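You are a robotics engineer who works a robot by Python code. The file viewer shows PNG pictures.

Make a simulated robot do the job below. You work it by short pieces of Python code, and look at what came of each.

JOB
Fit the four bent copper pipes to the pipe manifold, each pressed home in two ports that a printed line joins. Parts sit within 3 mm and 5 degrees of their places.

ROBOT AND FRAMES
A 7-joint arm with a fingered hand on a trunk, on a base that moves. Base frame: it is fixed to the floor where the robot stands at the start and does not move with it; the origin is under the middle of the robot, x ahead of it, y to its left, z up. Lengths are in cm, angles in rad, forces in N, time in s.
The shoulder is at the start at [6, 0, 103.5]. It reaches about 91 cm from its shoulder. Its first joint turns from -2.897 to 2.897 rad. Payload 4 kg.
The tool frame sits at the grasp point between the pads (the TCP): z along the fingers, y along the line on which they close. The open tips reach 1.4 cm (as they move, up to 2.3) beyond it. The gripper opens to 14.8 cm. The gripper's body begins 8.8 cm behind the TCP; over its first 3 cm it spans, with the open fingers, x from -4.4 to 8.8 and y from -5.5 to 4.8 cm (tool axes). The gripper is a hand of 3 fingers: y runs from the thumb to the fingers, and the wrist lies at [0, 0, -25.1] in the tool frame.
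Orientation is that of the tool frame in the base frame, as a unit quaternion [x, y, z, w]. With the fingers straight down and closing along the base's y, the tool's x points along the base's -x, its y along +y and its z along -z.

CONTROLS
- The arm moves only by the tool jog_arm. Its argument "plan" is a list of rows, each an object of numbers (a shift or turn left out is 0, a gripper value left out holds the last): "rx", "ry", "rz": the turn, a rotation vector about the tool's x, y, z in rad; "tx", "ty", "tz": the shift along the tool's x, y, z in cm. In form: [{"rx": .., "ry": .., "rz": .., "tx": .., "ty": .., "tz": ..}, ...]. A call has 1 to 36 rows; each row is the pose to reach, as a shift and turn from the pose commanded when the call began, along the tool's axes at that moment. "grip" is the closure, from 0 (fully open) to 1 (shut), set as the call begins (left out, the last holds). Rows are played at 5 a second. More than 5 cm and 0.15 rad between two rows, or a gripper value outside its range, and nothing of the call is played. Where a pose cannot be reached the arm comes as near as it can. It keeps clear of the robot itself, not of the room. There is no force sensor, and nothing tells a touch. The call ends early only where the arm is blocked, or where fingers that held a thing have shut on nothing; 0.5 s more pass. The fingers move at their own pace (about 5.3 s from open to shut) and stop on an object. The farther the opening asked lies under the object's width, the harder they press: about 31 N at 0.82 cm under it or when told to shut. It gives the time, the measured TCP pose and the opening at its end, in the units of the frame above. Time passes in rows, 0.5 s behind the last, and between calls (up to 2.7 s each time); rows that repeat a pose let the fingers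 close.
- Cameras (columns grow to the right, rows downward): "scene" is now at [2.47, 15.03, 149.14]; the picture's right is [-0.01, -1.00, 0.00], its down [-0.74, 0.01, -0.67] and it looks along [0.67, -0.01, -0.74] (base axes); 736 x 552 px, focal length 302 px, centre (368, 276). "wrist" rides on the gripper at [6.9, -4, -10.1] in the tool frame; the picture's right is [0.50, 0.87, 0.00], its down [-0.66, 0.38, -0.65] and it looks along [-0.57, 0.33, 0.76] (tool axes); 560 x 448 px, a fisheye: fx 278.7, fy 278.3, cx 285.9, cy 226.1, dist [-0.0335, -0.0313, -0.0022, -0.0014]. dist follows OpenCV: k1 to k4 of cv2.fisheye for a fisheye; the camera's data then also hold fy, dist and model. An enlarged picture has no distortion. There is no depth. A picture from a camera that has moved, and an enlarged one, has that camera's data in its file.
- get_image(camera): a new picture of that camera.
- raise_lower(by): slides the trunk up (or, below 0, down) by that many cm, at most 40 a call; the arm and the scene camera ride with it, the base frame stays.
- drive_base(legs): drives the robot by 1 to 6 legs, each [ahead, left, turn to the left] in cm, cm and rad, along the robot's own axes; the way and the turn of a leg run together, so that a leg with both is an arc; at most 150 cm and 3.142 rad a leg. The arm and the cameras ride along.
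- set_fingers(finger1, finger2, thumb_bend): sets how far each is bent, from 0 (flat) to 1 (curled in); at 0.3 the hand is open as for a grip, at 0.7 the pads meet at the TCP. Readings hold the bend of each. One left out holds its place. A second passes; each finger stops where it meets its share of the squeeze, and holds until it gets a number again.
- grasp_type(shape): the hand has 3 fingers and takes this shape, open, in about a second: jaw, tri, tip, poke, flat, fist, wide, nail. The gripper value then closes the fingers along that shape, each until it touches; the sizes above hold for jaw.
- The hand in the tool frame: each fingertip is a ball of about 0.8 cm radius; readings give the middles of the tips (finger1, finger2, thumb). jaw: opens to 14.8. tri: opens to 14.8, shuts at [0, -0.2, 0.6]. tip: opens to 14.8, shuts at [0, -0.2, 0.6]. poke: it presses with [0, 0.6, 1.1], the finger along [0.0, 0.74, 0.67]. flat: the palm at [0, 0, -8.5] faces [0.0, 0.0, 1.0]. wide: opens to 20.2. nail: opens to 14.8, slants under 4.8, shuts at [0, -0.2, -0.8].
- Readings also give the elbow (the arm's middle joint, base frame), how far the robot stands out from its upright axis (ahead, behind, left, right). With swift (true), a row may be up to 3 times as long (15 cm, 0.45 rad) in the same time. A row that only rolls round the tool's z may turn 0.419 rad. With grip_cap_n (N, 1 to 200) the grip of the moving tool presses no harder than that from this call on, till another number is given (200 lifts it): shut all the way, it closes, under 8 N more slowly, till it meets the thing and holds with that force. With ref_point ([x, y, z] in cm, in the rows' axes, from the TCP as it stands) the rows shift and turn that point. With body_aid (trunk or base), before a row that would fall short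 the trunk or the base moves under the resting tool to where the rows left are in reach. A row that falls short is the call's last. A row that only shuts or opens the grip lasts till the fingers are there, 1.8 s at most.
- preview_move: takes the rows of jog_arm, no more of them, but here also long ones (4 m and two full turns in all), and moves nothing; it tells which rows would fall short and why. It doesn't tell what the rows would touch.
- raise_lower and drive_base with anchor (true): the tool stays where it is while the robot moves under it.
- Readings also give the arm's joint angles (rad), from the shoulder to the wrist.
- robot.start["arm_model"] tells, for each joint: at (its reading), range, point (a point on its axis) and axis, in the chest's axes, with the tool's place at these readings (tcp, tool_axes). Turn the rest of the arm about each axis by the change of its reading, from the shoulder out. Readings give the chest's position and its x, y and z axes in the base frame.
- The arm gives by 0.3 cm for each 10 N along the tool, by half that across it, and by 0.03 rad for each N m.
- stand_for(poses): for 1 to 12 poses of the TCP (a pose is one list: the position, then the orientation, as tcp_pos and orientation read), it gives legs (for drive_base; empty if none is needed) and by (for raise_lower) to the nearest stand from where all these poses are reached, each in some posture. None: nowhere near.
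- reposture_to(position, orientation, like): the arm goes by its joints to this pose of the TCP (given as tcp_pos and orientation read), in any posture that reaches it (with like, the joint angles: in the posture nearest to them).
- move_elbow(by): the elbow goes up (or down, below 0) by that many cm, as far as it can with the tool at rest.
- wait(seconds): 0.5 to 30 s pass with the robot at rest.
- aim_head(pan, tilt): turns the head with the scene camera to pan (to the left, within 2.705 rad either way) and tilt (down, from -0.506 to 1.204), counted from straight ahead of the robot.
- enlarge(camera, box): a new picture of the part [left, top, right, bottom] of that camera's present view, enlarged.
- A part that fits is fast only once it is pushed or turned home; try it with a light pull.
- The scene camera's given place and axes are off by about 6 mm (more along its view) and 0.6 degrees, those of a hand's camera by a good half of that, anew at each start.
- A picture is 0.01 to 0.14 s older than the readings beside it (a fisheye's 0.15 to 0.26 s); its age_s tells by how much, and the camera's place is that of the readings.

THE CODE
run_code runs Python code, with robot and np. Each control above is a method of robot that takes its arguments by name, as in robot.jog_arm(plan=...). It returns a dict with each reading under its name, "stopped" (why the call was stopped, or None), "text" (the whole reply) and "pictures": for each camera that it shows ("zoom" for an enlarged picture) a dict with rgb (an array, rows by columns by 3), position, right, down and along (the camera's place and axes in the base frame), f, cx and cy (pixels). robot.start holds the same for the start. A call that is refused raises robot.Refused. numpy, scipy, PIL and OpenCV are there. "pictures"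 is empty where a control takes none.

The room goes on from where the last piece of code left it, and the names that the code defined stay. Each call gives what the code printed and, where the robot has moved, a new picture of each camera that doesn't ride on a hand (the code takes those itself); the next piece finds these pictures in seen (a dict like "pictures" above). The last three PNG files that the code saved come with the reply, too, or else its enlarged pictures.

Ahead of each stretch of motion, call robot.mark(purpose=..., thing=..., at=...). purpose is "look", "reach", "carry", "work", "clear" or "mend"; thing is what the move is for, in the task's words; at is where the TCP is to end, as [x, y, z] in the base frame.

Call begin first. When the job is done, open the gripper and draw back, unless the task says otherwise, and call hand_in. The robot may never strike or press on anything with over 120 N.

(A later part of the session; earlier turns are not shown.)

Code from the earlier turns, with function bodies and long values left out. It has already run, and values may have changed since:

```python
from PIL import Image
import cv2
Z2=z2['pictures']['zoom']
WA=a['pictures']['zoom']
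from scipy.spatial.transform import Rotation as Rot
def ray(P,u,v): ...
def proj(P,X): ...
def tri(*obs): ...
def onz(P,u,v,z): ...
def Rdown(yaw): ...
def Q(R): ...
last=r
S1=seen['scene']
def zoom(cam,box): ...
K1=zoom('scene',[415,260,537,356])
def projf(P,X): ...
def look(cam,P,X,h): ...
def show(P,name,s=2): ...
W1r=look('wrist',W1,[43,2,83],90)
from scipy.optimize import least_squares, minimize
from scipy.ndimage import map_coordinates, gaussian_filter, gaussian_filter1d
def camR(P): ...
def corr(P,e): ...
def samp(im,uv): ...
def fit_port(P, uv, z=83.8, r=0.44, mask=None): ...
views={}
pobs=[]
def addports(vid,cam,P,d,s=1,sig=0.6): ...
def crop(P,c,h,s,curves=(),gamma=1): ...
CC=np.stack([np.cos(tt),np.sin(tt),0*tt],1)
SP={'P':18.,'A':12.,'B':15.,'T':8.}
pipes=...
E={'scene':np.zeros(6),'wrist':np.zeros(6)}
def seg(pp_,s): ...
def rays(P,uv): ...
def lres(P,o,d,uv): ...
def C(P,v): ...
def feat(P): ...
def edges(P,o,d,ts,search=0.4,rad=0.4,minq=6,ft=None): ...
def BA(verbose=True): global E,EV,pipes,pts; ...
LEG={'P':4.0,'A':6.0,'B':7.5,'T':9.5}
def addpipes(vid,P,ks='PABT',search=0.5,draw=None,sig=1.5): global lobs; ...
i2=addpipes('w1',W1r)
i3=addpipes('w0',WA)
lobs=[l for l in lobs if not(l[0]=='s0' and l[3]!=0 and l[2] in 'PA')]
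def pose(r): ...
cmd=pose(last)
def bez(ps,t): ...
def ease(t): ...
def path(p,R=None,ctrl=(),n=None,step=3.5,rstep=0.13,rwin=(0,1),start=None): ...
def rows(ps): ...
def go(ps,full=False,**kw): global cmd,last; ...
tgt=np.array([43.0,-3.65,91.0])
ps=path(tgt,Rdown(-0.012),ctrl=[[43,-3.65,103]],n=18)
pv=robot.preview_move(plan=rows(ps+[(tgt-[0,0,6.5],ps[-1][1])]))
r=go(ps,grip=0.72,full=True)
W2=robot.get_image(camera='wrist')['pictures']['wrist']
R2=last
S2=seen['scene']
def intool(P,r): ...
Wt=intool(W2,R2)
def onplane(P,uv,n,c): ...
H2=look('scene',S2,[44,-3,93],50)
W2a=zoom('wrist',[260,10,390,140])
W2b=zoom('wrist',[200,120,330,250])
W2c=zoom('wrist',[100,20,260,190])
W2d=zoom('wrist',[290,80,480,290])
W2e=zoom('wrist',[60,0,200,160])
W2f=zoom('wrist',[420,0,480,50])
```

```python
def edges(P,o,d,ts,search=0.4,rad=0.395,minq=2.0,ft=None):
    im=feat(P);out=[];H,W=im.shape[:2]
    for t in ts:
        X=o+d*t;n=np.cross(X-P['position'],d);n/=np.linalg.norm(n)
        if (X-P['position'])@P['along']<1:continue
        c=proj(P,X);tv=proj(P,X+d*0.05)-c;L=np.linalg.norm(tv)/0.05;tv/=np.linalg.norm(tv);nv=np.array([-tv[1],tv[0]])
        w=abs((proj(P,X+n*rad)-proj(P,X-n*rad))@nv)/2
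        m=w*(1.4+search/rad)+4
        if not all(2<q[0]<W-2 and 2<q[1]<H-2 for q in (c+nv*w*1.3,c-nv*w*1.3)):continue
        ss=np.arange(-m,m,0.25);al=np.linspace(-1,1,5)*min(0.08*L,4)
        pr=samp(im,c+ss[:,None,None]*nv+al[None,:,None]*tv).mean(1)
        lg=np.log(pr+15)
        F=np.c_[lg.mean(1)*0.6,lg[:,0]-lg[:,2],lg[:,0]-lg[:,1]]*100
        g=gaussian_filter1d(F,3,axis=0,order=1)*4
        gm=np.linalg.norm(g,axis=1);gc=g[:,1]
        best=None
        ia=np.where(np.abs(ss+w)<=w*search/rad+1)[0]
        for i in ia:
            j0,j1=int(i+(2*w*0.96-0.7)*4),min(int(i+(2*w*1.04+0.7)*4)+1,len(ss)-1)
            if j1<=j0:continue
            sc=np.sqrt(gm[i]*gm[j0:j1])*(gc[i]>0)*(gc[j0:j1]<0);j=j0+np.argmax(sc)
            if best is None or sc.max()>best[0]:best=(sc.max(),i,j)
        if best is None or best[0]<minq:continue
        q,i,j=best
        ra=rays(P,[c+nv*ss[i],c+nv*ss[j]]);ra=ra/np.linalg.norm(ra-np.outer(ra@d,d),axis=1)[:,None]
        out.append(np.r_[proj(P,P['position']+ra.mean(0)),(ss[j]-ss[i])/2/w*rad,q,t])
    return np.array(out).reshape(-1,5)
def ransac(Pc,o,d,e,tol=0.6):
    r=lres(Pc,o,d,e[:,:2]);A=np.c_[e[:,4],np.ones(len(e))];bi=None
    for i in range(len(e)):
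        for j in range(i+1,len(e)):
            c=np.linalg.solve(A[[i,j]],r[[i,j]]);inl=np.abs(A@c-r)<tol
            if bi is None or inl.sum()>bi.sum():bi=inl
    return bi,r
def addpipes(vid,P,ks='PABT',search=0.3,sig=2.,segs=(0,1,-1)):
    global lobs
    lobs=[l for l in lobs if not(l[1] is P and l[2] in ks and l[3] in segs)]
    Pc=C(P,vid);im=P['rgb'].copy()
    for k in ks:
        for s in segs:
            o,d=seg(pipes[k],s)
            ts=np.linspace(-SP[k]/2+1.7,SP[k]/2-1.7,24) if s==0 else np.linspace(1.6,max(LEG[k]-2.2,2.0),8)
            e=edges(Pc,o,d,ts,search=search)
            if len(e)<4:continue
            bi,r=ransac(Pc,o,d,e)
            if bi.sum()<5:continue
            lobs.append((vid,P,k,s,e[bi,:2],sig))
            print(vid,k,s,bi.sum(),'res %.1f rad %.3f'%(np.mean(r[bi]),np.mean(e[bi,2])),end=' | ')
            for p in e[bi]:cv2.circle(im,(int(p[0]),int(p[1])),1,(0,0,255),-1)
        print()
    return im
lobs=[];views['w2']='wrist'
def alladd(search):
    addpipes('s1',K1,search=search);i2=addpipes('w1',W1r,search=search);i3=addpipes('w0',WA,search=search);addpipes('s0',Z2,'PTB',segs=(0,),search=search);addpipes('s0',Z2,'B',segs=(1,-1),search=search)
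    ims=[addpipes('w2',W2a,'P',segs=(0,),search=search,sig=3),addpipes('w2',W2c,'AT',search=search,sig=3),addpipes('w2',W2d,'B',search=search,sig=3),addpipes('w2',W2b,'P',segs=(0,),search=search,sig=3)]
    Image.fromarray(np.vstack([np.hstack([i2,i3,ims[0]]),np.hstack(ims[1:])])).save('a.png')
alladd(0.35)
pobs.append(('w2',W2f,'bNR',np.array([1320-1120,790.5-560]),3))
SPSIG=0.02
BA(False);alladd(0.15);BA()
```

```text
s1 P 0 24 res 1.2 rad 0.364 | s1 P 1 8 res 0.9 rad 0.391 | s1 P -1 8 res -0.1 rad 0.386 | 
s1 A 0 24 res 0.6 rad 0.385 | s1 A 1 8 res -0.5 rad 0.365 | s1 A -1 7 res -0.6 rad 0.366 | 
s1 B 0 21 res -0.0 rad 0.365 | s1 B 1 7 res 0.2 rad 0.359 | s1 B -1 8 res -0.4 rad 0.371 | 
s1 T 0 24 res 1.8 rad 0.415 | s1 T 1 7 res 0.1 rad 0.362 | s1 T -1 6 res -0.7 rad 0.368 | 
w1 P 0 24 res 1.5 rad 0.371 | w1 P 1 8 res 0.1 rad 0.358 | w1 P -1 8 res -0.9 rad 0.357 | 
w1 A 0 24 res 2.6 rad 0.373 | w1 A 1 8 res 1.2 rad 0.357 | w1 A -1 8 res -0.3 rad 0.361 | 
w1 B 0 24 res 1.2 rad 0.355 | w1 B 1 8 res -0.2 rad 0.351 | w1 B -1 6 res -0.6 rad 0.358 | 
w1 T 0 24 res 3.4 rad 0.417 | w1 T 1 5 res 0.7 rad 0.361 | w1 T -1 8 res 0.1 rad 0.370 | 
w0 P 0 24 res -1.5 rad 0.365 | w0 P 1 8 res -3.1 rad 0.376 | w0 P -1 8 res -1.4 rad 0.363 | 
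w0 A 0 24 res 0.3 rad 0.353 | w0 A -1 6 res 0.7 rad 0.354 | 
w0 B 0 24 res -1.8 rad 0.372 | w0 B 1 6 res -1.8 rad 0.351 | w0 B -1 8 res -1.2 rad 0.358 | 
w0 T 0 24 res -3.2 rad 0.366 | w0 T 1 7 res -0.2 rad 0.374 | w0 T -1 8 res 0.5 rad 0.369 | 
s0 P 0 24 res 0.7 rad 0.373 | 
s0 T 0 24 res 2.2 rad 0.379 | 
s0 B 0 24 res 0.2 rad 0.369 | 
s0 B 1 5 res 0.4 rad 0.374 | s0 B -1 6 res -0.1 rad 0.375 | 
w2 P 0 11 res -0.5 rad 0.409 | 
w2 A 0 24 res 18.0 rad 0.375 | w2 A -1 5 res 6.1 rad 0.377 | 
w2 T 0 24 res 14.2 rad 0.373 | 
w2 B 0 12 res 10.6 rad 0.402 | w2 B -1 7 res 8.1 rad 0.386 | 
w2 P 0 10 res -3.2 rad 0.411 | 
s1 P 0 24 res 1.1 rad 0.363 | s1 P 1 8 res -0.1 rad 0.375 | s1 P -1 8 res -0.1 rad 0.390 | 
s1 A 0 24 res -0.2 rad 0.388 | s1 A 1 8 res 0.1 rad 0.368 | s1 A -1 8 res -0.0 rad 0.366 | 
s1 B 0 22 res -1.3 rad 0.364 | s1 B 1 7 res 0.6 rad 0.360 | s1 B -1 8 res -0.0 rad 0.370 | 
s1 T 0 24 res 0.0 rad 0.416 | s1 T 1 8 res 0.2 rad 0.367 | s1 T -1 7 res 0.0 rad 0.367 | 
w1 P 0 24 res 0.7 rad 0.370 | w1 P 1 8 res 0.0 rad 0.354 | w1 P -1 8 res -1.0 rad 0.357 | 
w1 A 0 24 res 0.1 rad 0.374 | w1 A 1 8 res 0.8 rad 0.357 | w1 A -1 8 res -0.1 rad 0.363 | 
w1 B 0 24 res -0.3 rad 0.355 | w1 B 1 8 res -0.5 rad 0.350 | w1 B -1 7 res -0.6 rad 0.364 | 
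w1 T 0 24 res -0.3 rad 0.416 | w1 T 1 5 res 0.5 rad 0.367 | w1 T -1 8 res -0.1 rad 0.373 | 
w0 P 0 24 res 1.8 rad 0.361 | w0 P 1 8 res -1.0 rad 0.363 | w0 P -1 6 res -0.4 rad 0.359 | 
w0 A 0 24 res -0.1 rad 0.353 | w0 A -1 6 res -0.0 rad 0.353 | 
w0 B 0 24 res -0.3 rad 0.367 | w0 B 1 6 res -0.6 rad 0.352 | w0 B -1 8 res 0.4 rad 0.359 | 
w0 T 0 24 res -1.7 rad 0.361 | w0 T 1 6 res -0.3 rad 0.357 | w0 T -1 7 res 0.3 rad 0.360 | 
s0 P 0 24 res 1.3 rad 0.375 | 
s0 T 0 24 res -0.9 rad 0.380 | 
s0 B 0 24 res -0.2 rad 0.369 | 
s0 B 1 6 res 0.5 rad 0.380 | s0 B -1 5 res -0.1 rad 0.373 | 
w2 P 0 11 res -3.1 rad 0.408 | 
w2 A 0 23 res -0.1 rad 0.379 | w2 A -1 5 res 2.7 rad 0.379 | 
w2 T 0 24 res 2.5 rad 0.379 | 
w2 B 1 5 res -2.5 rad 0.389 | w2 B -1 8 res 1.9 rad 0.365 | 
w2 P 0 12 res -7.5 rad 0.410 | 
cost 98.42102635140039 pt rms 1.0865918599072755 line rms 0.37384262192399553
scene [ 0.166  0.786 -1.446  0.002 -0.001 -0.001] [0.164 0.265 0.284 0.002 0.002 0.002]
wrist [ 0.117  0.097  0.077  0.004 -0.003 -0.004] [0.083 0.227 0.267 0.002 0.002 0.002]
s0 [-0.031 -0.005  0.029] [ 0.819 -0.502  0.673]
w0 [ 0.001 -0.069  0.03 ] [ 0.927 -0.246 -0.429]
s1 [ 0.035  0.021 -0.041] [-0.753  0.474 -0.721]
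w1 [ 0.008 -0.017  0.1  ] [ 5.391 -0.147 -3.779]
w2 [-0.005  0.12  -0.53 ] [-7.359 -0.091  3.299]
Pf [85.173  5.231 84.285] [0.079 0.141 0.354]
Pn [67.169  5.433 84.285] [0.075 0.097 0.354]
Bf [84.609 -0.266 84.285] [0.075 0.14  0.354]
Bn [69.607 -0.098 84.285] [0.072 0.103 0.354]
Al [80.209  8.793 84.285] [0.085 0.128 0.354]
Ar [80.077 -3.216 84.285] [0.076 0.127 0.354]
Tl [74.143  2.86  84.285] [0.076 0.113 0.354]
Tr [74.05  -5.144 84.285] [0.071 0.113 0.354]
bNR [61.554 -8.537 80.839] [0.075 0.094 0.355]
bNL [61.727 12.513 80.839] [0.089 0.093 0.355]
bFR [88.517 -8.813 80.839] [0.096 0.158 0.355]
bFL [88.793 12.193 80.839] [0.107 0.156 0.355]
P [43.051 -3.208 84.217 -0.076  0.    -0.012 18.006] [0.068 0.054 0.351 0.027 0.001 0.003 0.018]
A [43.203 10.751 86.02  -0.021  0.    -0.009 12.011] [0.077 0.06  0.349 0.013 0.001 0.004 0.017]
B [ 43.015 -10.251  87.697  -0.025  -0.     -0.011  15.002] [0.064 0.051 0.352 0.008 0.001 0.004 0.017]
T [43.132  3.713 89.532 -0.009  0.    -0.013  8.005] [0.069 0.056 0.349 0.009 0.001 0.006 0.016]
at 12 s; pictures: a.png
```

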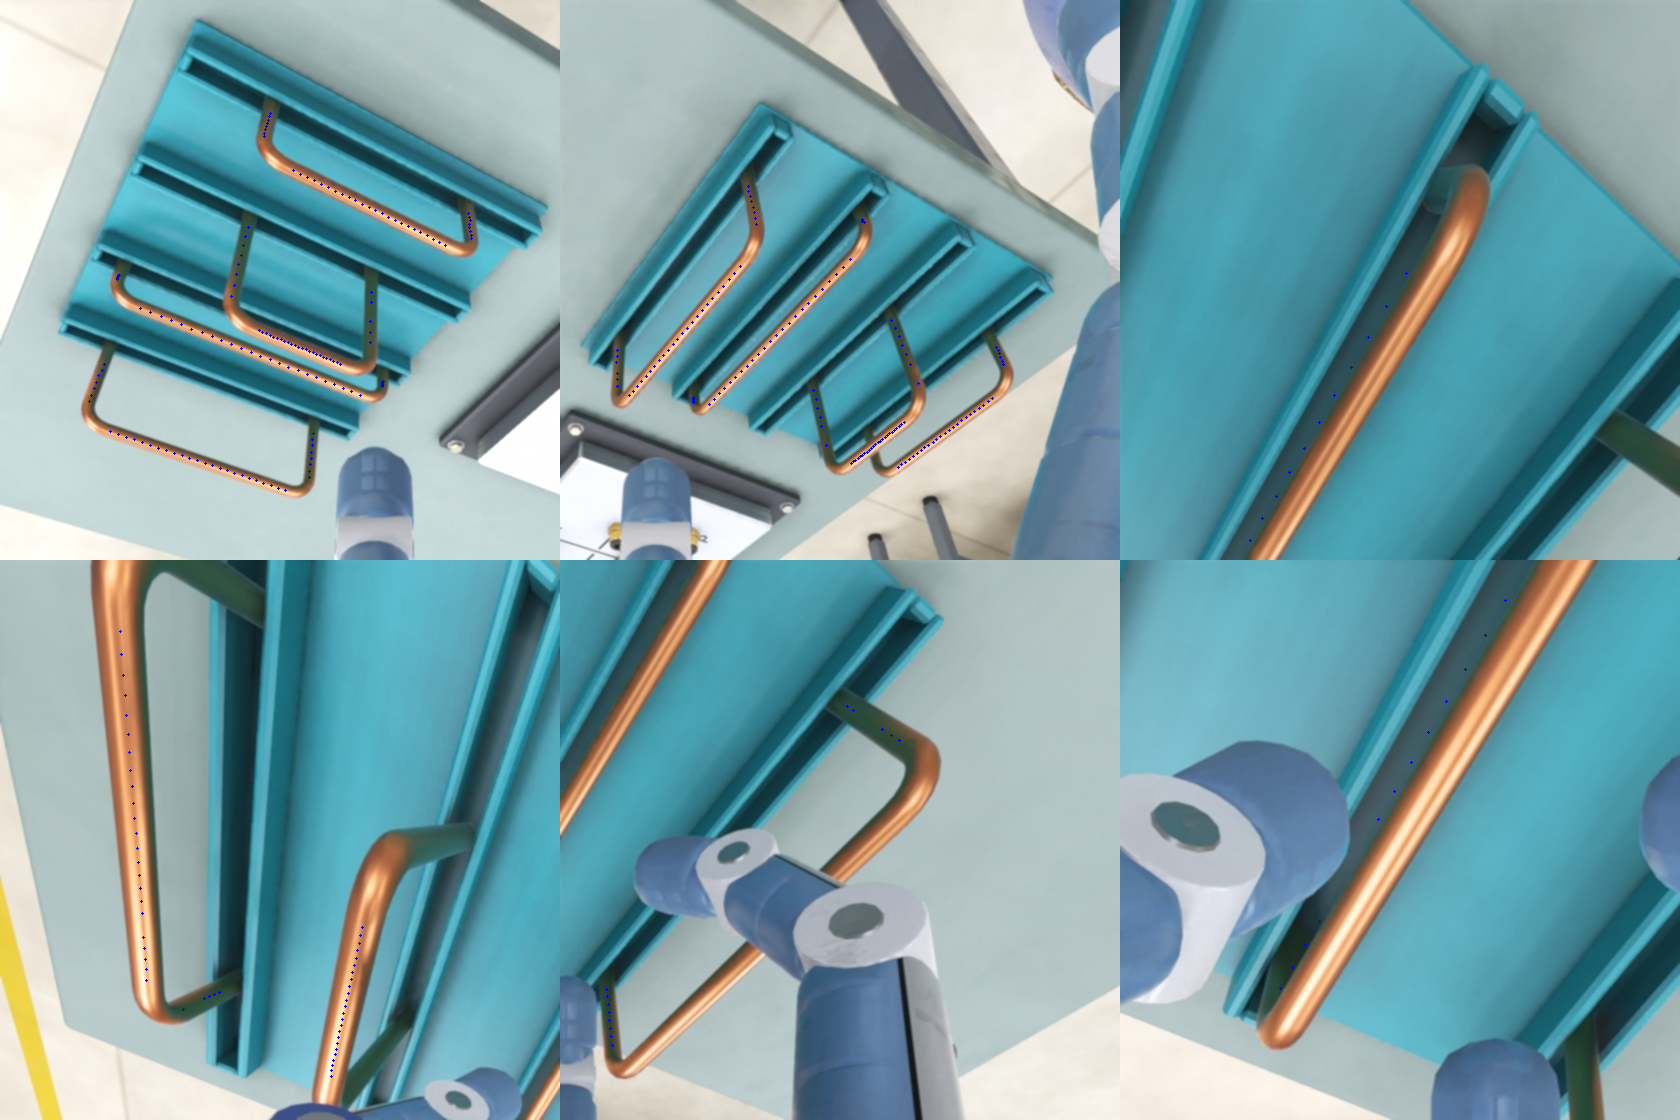

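```python
def edges(P,o,d,ts,search=0.4,rad=0.385,minq=2.0,ft=None):
    im=feat(P);out=[];H,W=im.shape[:2]
    bar=abs(d[2])<0.5
    for t in ts:
        X=o+d*t;n=np.cross(X-P['position'],d);n/=np.linalg.norm(n)
        if (X-P['position'])@P['along']<1:continue
        c=proj(P,X);tv=proj(P,X+d*0.05)-c;L=np.linalg.norm(tv)/0.05;tv/=np.linalg.norm(tv);nv=np.array([-tv[1],tv[0]])
        w=abs((proj(P,X+n*rad)-proj(P,X-n*rad))@nv)/2
        m=w*(1.4+search/rad)+4
        if not all(2<q[0]<W-2 and 2<q[1]<H-2 for q in (c+nv*w*1.3,c-nv*w*1.3)):continue
        ss=np.arange(-m,m,0.25);al=np.linspace(-1,1,5)*min(0.08*L,4)
        pr=samp(im,c+ss[:,None,None]*nv+al[None,:,None]*tv).mean(1)
        lg=np.log(pr+40)
        F=np.c_[lg.mean(1)*0.8,lg[:,0]-lg[:,2],lg[:,1]-lg[:,2]]*100
        g=gaussian_filter1d(F,3,axis=0,order=1)*4
        gm=np.linalg.norm(g,axis=1);gc=g[:,1]
        cop=np.r_[0,np.cumsum((pr[:,0]>pr[:,2]+8) if bar else (pr[:,0]+pr[:,1]>2*pr[:,2]+6))]
        best=None
        ia=np.where(np.abs(ss+w)<=w*search/rad+1)[0]
        for i in ia:
            j0,j1=int(i+(2*w*0.94-0.7)*4),min(int(i+(2*w*1.06+0.7)*4)+1,len(ss)-1)
            if j1<=j0 or (cop[j0]-cop[i])/(j0-i)<0.65:continue
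            sc=np.sqrt(gm[i]*gm[j0:j1]);j=j0+np.argmax(sc)
            if best is None or sc.max()>best[0]:best=(sc.max(),i,j)
        if best is None or best[0]<minq*0.6:continue
        q,i,j=best
        ra=rays(P,[c+nv*ss[i],c+nv*ss[j]]);ra=ra/np.linalg.norm(ra-np.outer(ra@d,d),axis=1)[:,None]
        out.append(np.r_[proj(P,P['position']+ra.mean(0)),(ss[j]-ss[i])/2/w*rad,q,t])
    return np.array(out).reshape(-1,5)
import io,contextlib
def quiet(f,*a,**k):
    with contextlib.redirect_stdout(io.StringIO()):return f(*a,**k)
quiet(alladd,0.8);SPSIG=0.1
BA(False);alladd(0.3);BA()
```

```text
s1 P 0 24 res 0.3 rad 0.365 | s1 P 1 8 res 0.0 rad 0.364 | 
s1 A 0 24 res -0.0 rad 0.386 | s1 A 1 8 res -0.0 rad 0.365 | s1 A -1 8 res -0.0 rad 0.381 | 
s1 B 0 23 res -0.6 rad 0.340 | s1 B 1 8 res -0.0 rad 0.377 | s1 B -1 8 res 0.0 rad 0.373 | 
s1 T 0 24 res 0.2 rad 0.391 | 
w1 P 0 24 res 0.1 rad 0.365 | w1 P -1 8 res -0.0 rad 0.344 | 
w1 A 0 24 res -0.0 rad 0.368 | w1 A 1 8 res 0.2 rad 0.349 | w1 A -1 8 res -0.3 rad 0.346 | 
w1 B 0 24 res 0.1 rad 0.352 | w1 B 1 8 res -0.1 rad 0.334 | w1 B -1 8 res -0.3 rad 0.339 | 
w1 T 0 24 res -0.3 rad 0.403 | 
w0 P 0 24 res 0.3 rad 0.355 | w0 P 1 7 res -0.2 rad 0.380 | w0 P -1 8 res -0.1 rad 0.339 | 
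w0 A 0 24 res -0.0 rad 0.352 | w0 A 1 6 res -0.3 rad 0.349 | w0 A -1 8 res -0.2 rad 0.344 | 
w0 B 0 24 res -0.2 rad 0.361 | w0 B 1 8 res -0.2 rad 0.343 | w0 B -1 8 res -0.4 rad 0.347 | 
w0 T 0 24 res -0.2 rad 0.358 | w0 T -1 6 res 0.1 rad 0.358 | 
s0 P 0 24 res -0.2 rad 0.371 | 
s0 T 0 24 res -0.1 rad 0.377 | 
s0 B 0 24 res 0.3 rad 0.381 | 
s0 B 1 6 res 0.3 rad 0.370 | s0 B -1 8 res 0.1 rad 0.385 | 
w2 P 0 10 res -0.1 rad 0.364 | 
w2 A 0 24 res -0.0 rad 0.378 | w2 A -1 6 res 0.1 rad 0.366 | 
w2 T 0 24 res 0.3 rad 0.369 | 
w2 B 0 18 res 0.5 rad 0.375 | w2 B -1 6 res -0.7 rad 0.348 | 
w2 P 0 15 res -0.5 rad 0.367 | 
cost 17.146801477354515 pt rms 0.2599404248326559 line rms 0.1395517925105705
scene [ 0.326  0.769 -1.739  0.002 -0.002 -0.006] [0.175 0.261 0.314 0.002 0.002 0.002]
wrist [ 0.006  0.035 -0.014  0.004 -0.003 -0.012] [0.081 0.226 0.265 0.002 0.002 0.002]
s0 [-0.007 -0.013  0.021] [ 0.113 -0.522 -0.132]
w0 [ 0.014 -0.025 -0.025] [-0.659 -0.235  1.207]
s1 [ 0.015  0.029 -0.034] [-0.031  0.432 -0.061]
w1 [0.007 0.036 0.04 ] [ 1.343 -0.066 -1.736]
w2 [-0.021 -0.008 -0.013] [ 0.021 -0.164 -0.786]
Pf [85.137  5.325 84.47 ] [0.125 0.135 0.348]
Pn [67.112  5.438 84.469] [0.09  0.093 0.348]
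Bf [84.605 -0.184 84.47 ] [0.121 0.134 0.348]
Bn [69.582 -0.093 84.47 ] [0.091 0.098 0.348]
Al [80.154  8.863 84.47 ] [0.119 0.124 0.348]
Ar [80.079 -3.16  84.47 ] [0.112 0.122 0.348]
Tl [74.106  2.89  84.47 ] [0.102 0.108 0.348]
Tr [74.056 -5.122 84.47 ] [0.098 0.108 0.348]
bNR [61.527 -8.586 81.011] [0.08  0.088 0.349]
bNL [61.62  12.489 81.01 ] [0.095 0.092 0.349]
bFR [88.567 -8.738 81.01 ] [0.14  0.153 0.349]
bFL [88.729 12.308 81.01 ] [0.15  0.152 0.349]
P [43.004 -3.396 84.358 -0.053 -0.    -0.007 18.024] [0.06  0.05  0.345 0.039 0.001 0.003 0.048]
A [43.121 10.599 86.088 -0.    -0.    -0.006 12.024] [0.064 0.063 0.343 0.014 0.001 0.004 0.034]
B [ 42.979 -10.389  87.894  -0.012  -0.     -0.006  15.023] [0.053 0.047 0.345 0.008 0.001 0.003 0.041]
T [42.988  3.606 89.694 -0.023 -0.    -0.005  8.012] [0.15  0.054 0.343 0.054 0.001 0.007 0.033]
at 12 s; pictures: a.png
```

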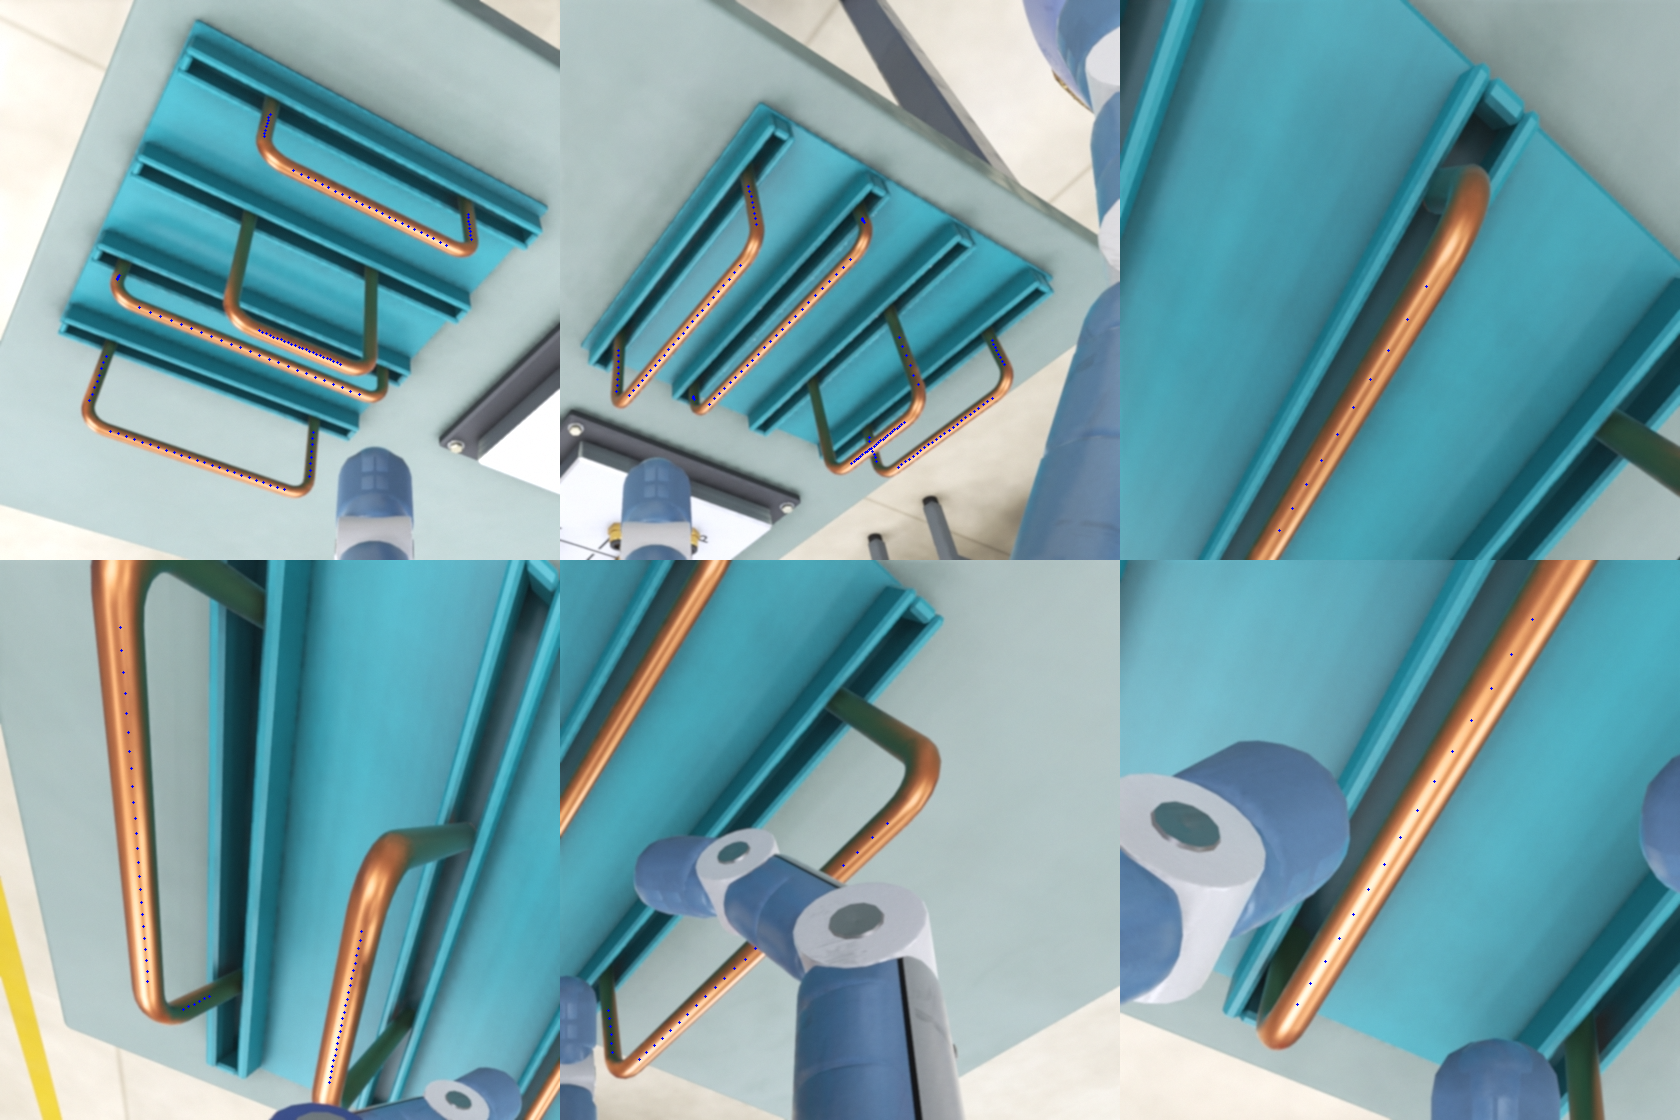

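```python
def sphere_outline(P,X,r,n=48):
    d=X-P['position'];D=np.linalg.norm(d);d=d/D
    a=np.cross(d,P['down']);a/=np.linalg.norm(a);b=np.cross(d,a);t=np.linspace(0,2*np.pi,n,endpoint=False)
    rr=r*D/np.sqrt(D*D-r*r)
    return proj(P,X+rr*(np.outer(np.cos(t),a)+np.outer(np.sin(t),b)))
p,R=pose(R2);rr=(R2['finger_gap']+1.6)/2
tipsT=np.array([[.866*rr,.5*rr,.6],[-.866*rr,.5*rr,.6],[0,-rr,.6]])
tips=[p+R@t for t in tipsT];ims=[];TP=[]
for X in tips:
    P=look('wrist',W2,X,35);TP.append(P);Pc=C(P,'w2')
    ims.append(crop(P,proj(Pc,X),180,1.5,[sphere_outline(Pc,X,.8,90)]))
ims2=[]
for X in tips:
    Pc=C(H2,'s1');ims2.append(crop(H2,proj(Pc,X),45,6,[sphere_outline(Pc,X,.8,90)]))
Image.fromarray(np.vstack([np.hstack(ims),np.hstack(ims2)])).save('a.png')
print(H2['position'],S1['position'],H2['along'],S1['along'])
```

```text
[ 72.7   47.1  149.15] [ 72.61  47.16 149.17] [-0.007 -0.668 -0.744] [-0.006 -0.669 -0.743]
at 12 s; pictures: a.png
```

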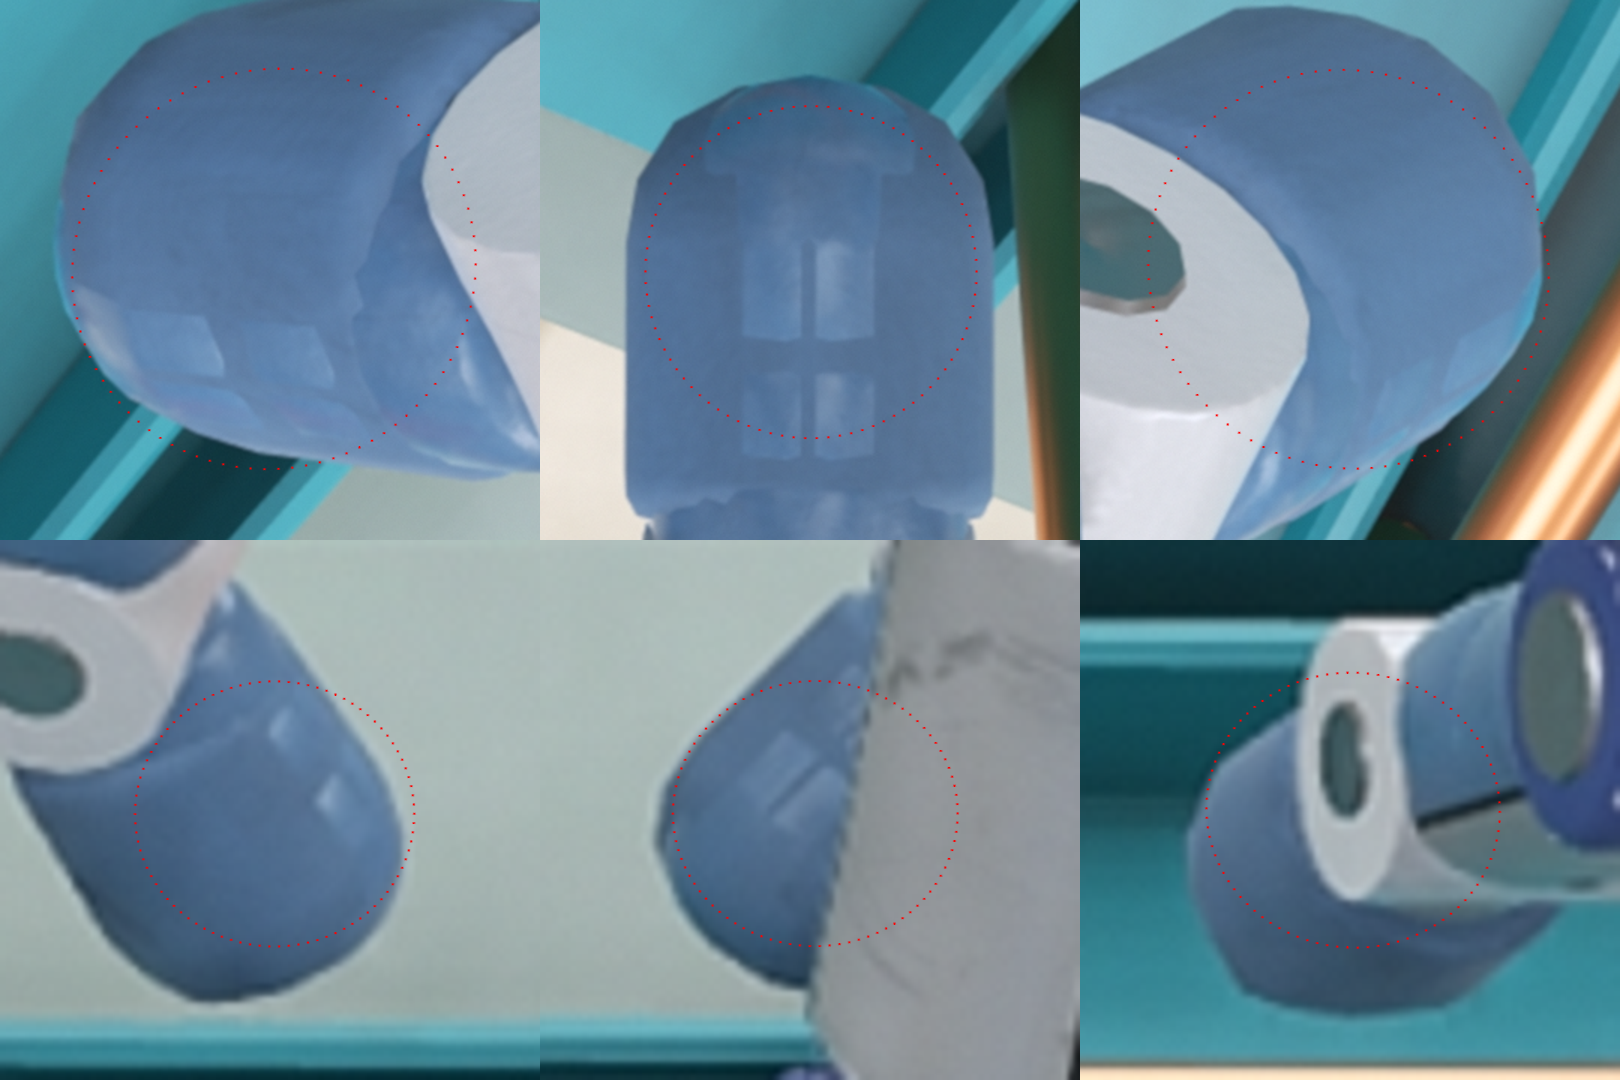

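```python
def off():
    p,R=pose(last);return p-cmd[0]
tgt=np.array([43.0,-3.79,85.08])-off()
r=go(path(tgt,Rot.from_rotvec([0.003,0.001,0]).as_matrix()@Rdown(-0.008),n=5),grip=0.75)
W3=robot.get_image(camera='wrist')['pictures']['wrist'];R3=last
W3a=zoom('wrist',[190,110,380,300]);W3c=zoom('wrist',[60,60,220,230]);W3d=zoom('wrist',[340,80,520,290])
r=go([cmd],grip=1.0)
W4=robot.get_image(camera='wrist')['pictures']['wrist'];R4=last
W4a=zoom('wrist',[190,110,380,300])
show(W4,'a.png');Image.fromarray(np.hstack([W3a['rgb'],W4a['rgb']])).save('b.png')
```

```text
t 13.4 tcp [43.12 -3.83 85.02] err [ 0.04 -0.15 -0.1 ] rot err [-0.003  0.001  0.   ] gap 3.81 [[2.3, 1.29, 0.61], [-2.28, 1.37, 0.62], [0.04, -2.76, 0.65]] [0.6, 0.6, 0.59]
["joints allow a turn about the tool's z of: [4.014, -3.491]"]
t 15.5 tcp [43.11 -3.84 85.01] err [ 0.03 -0.16 -0.11] rot err [-0.003  0.001  0.   ] gap 0.71 [[0.49, -0.02, 0.41], [-0.47, 0.09, 0.34], [0.03, -0.81, 0.31]] [0.72, 0.72, 0.67]
["joints allow a turn about the tool's z of: [4.014, -3.491]"]
at 16 s; pictures: scene, a.png, b.png
```

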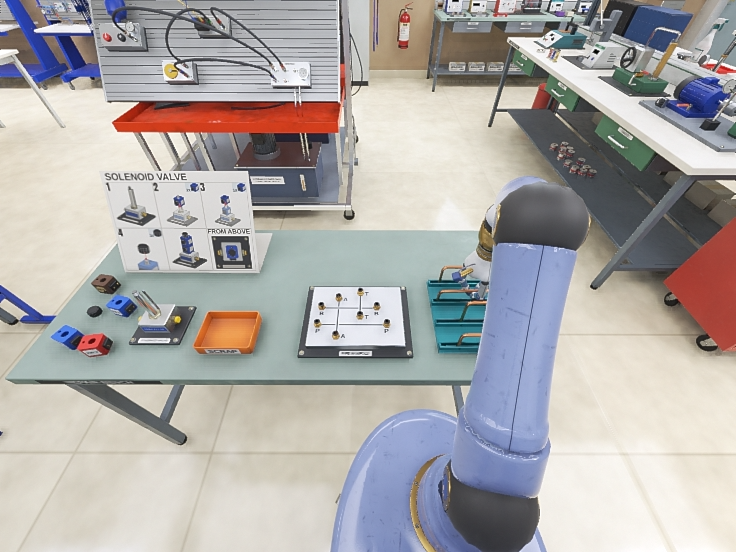

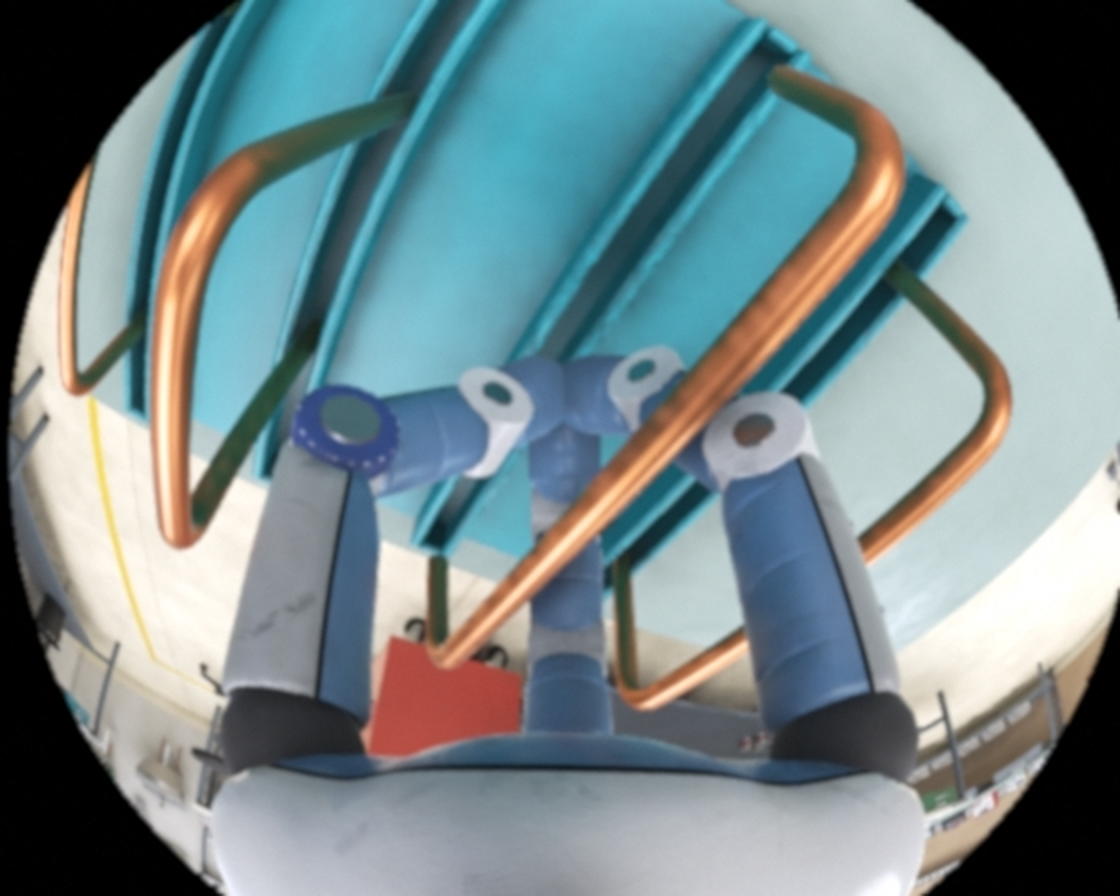

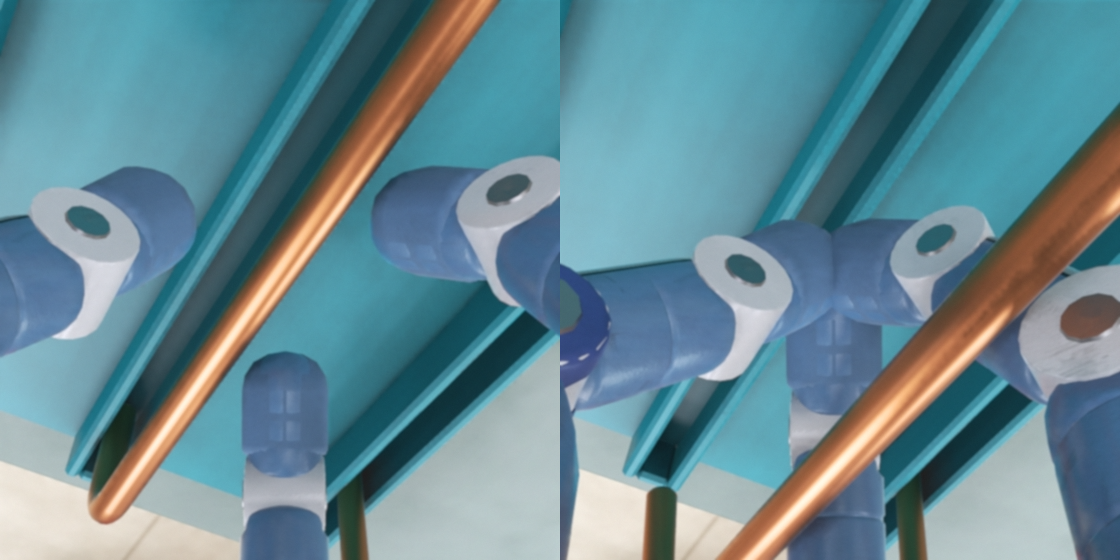

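```python
W5=robot.get_image(camera='wrist')['pictures']['wrist']
show(W5,'a.png')
S5=seen['scene']
H5=look('scene',S5,[47,-3,86],45);show(H5,'b.png',1.5)
W5a=zoom('wrist',[350,0,470,120]);W5b=zoom('wrist',[180,250,280,350])
Image.fromarray(np.hstack([W5a['rgb'],W5b['rgb']])).save('c.png')
```

```text
at 16 s; pictures: a.png, b.png, c.png
```

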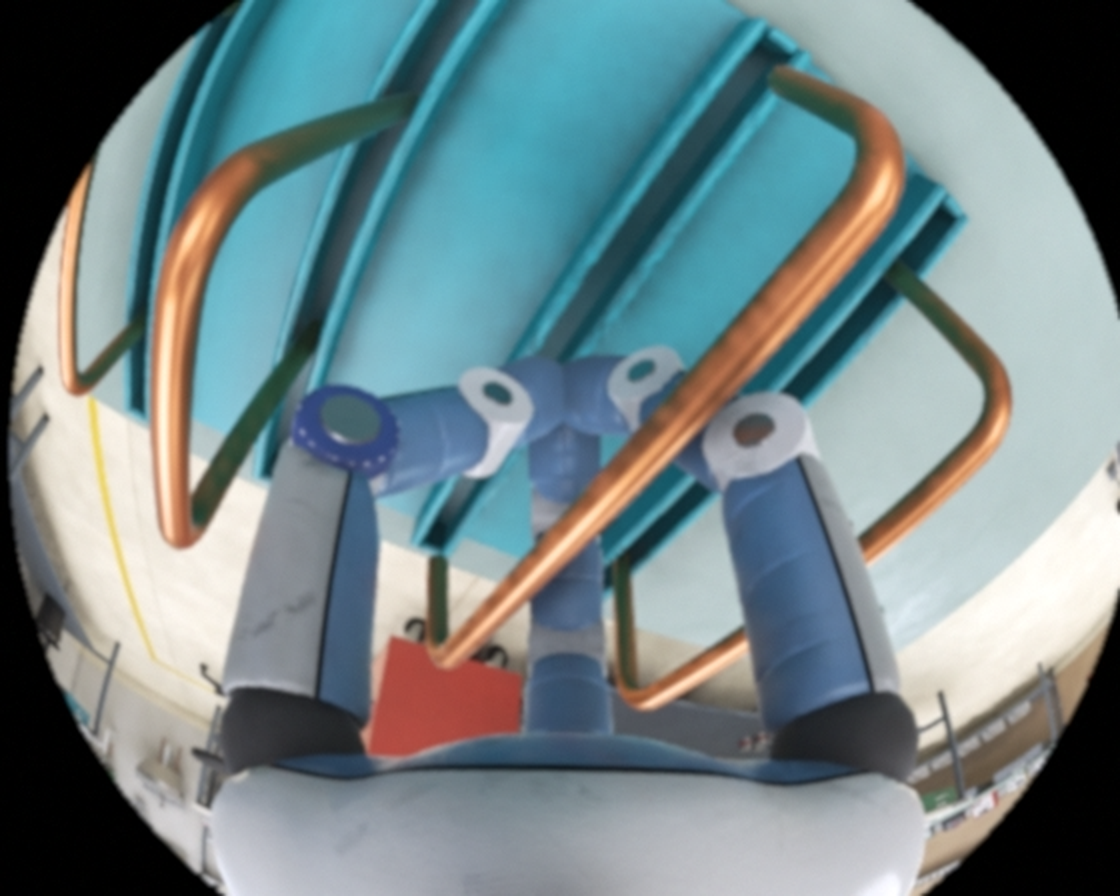

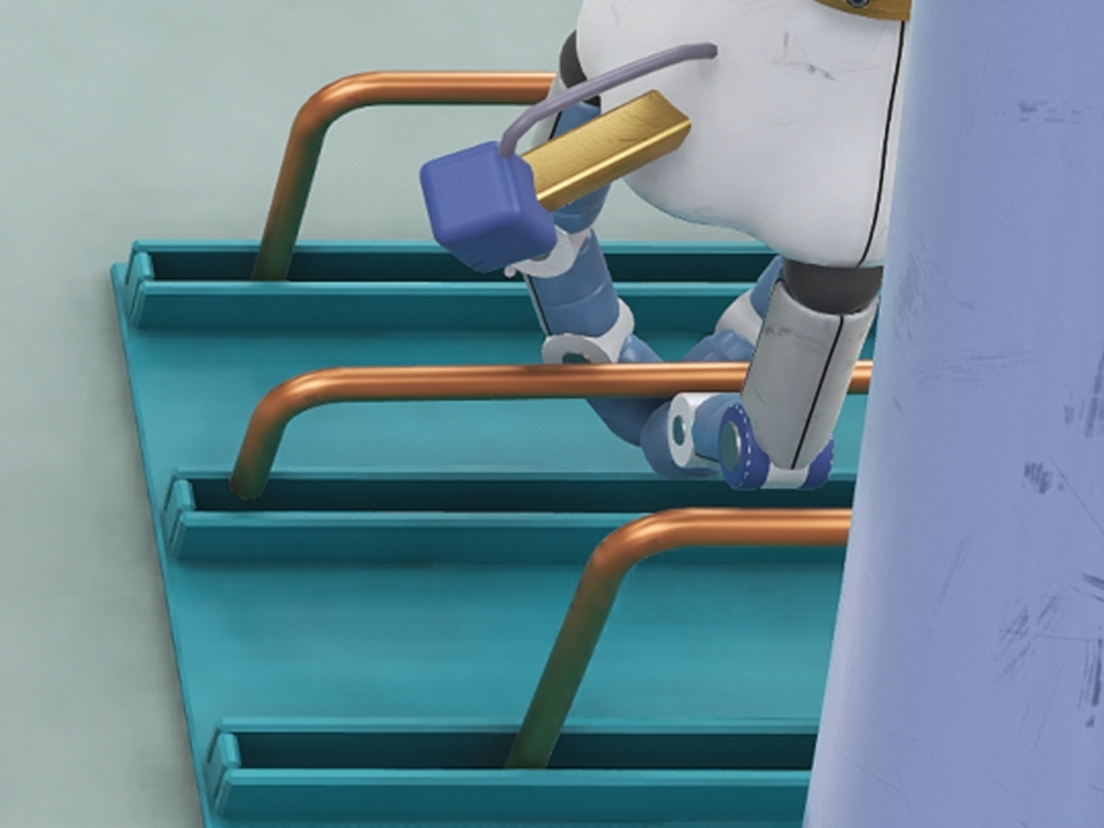

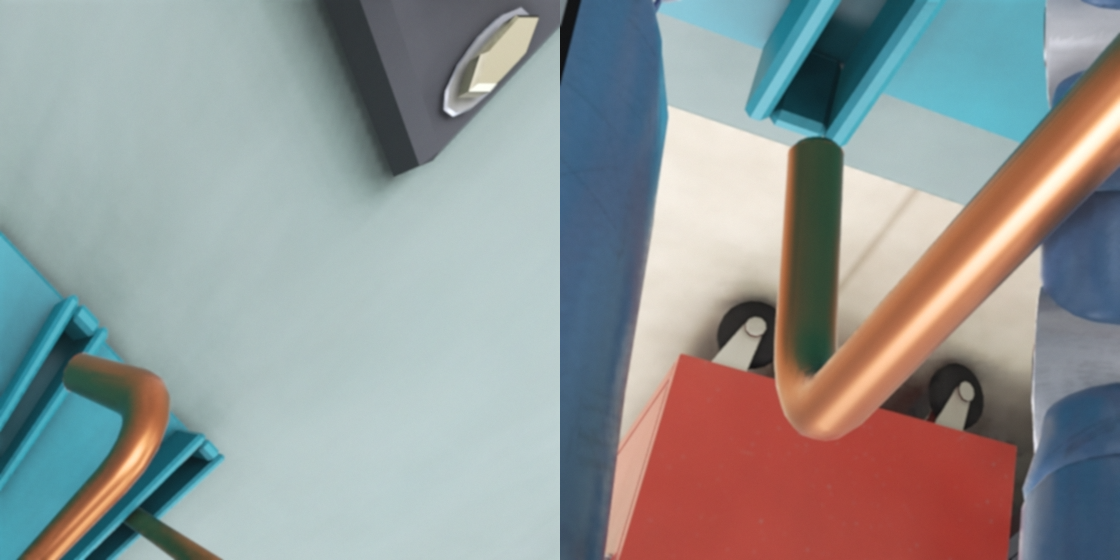

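```python
def centerline(pp_,L,rb=1.2,n=8):
    s=pp_[6]/2;R=Rot.from_rotvec(pp_[3:6]).as_matrix()
    a=np.linspace(0,np.pi/2,n)
    half=[[x,0,0] for x in np.arange(0,s-rb,0.3)]+[[s-rb+rb*np.sin(t),0,-rb+rb*np.cos(t)] for t in a]+[[s,0,-z] for z in np.linspace(rb,L,int((L-rb)/0.25)+2)[1:]]
    half=np.array(half);al=np.vstack([(half*[-1,1,1])[:0:-1],half])
    return pp_[:3]+al@R.T
def outline(P,pp_,L,rad=0.385):
    c=centerline(pp_,L);t=np.gradient(c,axis=0);n=np.cross(c-P['position'],t);n/=np.linalg.norm(n,axis=1)[:,None]
    R=Rot.from_rotvec(pp_[3:6]).as_matrix()
    X=np.vstack([c+n*rad,c-n*rad,c[0]+rad*CC@R.T,c[-1]+rad*CC@R.T]);X=X[(X-P['position'])@P['along']>0.5]
    return proj(P,X)
def overlay(P,curves,s=1,cols=((255,0,0),(0,0,255),(255,0,255),(0,160,0))):
    im=np.array(Image.fromarray(P['rgb']).resize((int(P['rgb'].shape[1]*s),int(P['rgb'].shape[0]*s)),Image.BICUBIC))
    for cv,col in zip(curves,list(cols)*9):
        for p in cv:
            if abs(p).max()<5000:cv2.circle(im,tuple(int(round(q*16)) for q in (p*s-0.5)),14,col,-1,cv2.LINE_AA,4)
    return im
def CW(P):return corr(P,E['wrist'])
def CS(P):
    Pn=dict(P)
    for k in('position','right','down','along'):Pn[k]=S1[k]
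    return C(Pn,'s1')
# rough fit from hand-picked centre points
def tolin(P,uvs):
    return np.array([proj(P,P['position']+ray(P,*uv)[1]) for uv in uvs])
W5l={k:v for k,v in W5.items() if k!='model'}
ob=[(CW(W5l),0,tolin(W5,np.array([(820,255),(700,395),(560,545),(490,618)])/2)),(CW(W5b),-1,np.array([(815-560,170),(806-560,340)])),(CW(W5a),1,np.array([(90,376),(120,387)])),(CS(H5),0,np.array([(400,383),(700,377)])/1.5),(CS(H5),1,np.array([(250,480),(265,430)])/1.5)]
def f(x):
    q=np.r_[x[:6],18.02];L=x[6]
    r=[lres(P,*seg(q,s),uv) for P,s,uv in ob]
    o,d=seg(q,1);r.append(proj(CS(H5),o+d*L)-np.array([246,488])/1.5)
    o,d=seg(q,-1);r.append(proj(CW(W5b),o+d*L)-np.array([816-560,152]))
    return np.concatenate(r)
res=least_squares(f,np.r_[43,-3.4,87,0,0,0,4.0]);print(res.x,res.fun)
q=np.r_[res.x[:6],18.02];p,R=pose(last);print('tool',R.T@(q[:3]-p))
Wt=intool(CW(W5),last)
print(onplane(Wt,(498/2,393/2),[1,0,0],0.9),onplane(Wt,(350/2,415/2),[1,0,0],1.1))
n1=np.array([.5,-.866,0]);print(onplane(Wt,(641/2,369/2),n1,0.9),onplane(Wt,(755/2,428/2),n1,1.1))
Image.fromarray(np.hstack([overlay(P,[outline(CW(P),q,res.x[6])]) for P in (W5a,W5b,W4a)])).save('a.png')
```

```text
[43.52  -4.438 86.056  0.167  0.109 -0.04   3.929] [ 31.585  22.355  12.409   7.643   2.074  -7.003  12.726   2.463 -21.809 -27.599  -3.209 -11.515  -0.699  -2.307  -3.082  -0.887]
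tool [ 0.412  0.594 -1.046]
[ 0.9   -2.088 -1.434] [ 1.1   -4.395 -3.907]
[ 2.358  0.322 -0.593] [ 3.936  1.002 -3.809]
at 16 s; pictures: a.png
```

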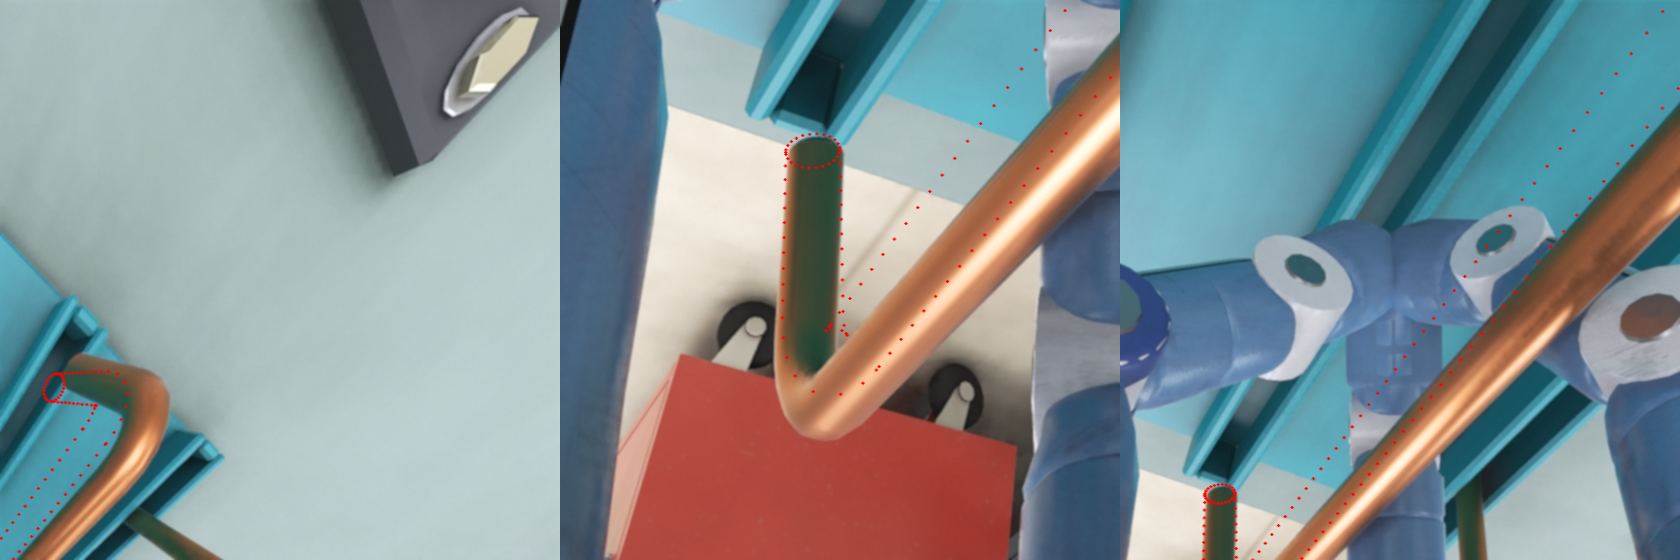

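```python
print(W5['age_s'],H5['age_s'])
robot.mark(purpose='mend',thing='longest bent copper pipe (line P)',at=[43.1,-3.8,85.0])
r=robot.wait(seconds=0.5);last=r;print(r['text'])
W6=robot.get_image(camera='wrist')['pictures']['wrist']
show(W6,'a.png')
H6=look('scene',S5,[47,-3,86],45);show(H6,'b.png',1.5)
W6a=zoom('wrist',[340,0,460,120]);W6b=zoom('wrist',[180,230,280,330]);W6c=zoom('wrist',[190,110,380,300])
Image.fromarray(np.hstack([W6a['rgb'],W6b['rgb'],W6c['rgb']])).save('c.png')
```

```text
0.171 0.038
time_s: 16.0
tcp_pos: [43.11, -3.84, 85.01]
orientation: [1.0, -0.004, -0.001, 0.0]
finger_gap: 0.0
shape: jaw
bend: [0.7, 0.7, 0.69]
fingertips: [[0.74, 0.32, 0.71], [-0.66, 0.23, 0.71], [-0.01, -0.98, 0.68]]
joint angles: [0.173, 0.637, -0.168, 1.655, 0.127, 0.86, -0.386]
elbow: [53.11, 21.43, 128.69]
trunk travel left (down, up): [-47.0, 12.0]
robot x, y, heading: [57.54, 49.75, -1.575]
stands out: [59.0, 34.0, 32.9, 31.4]
chest position: [57.76, 49.71, 103.45]
chest axes: [[-0.0028, -1.0, -0.0001], [1.0, -0.0028, 0.0], [0.0, -0.0001, 1.0]]
head pan, tilt: [-0.007, 0.84]
at 16 s; pictures: scene, a.png, b.png, c.png
```

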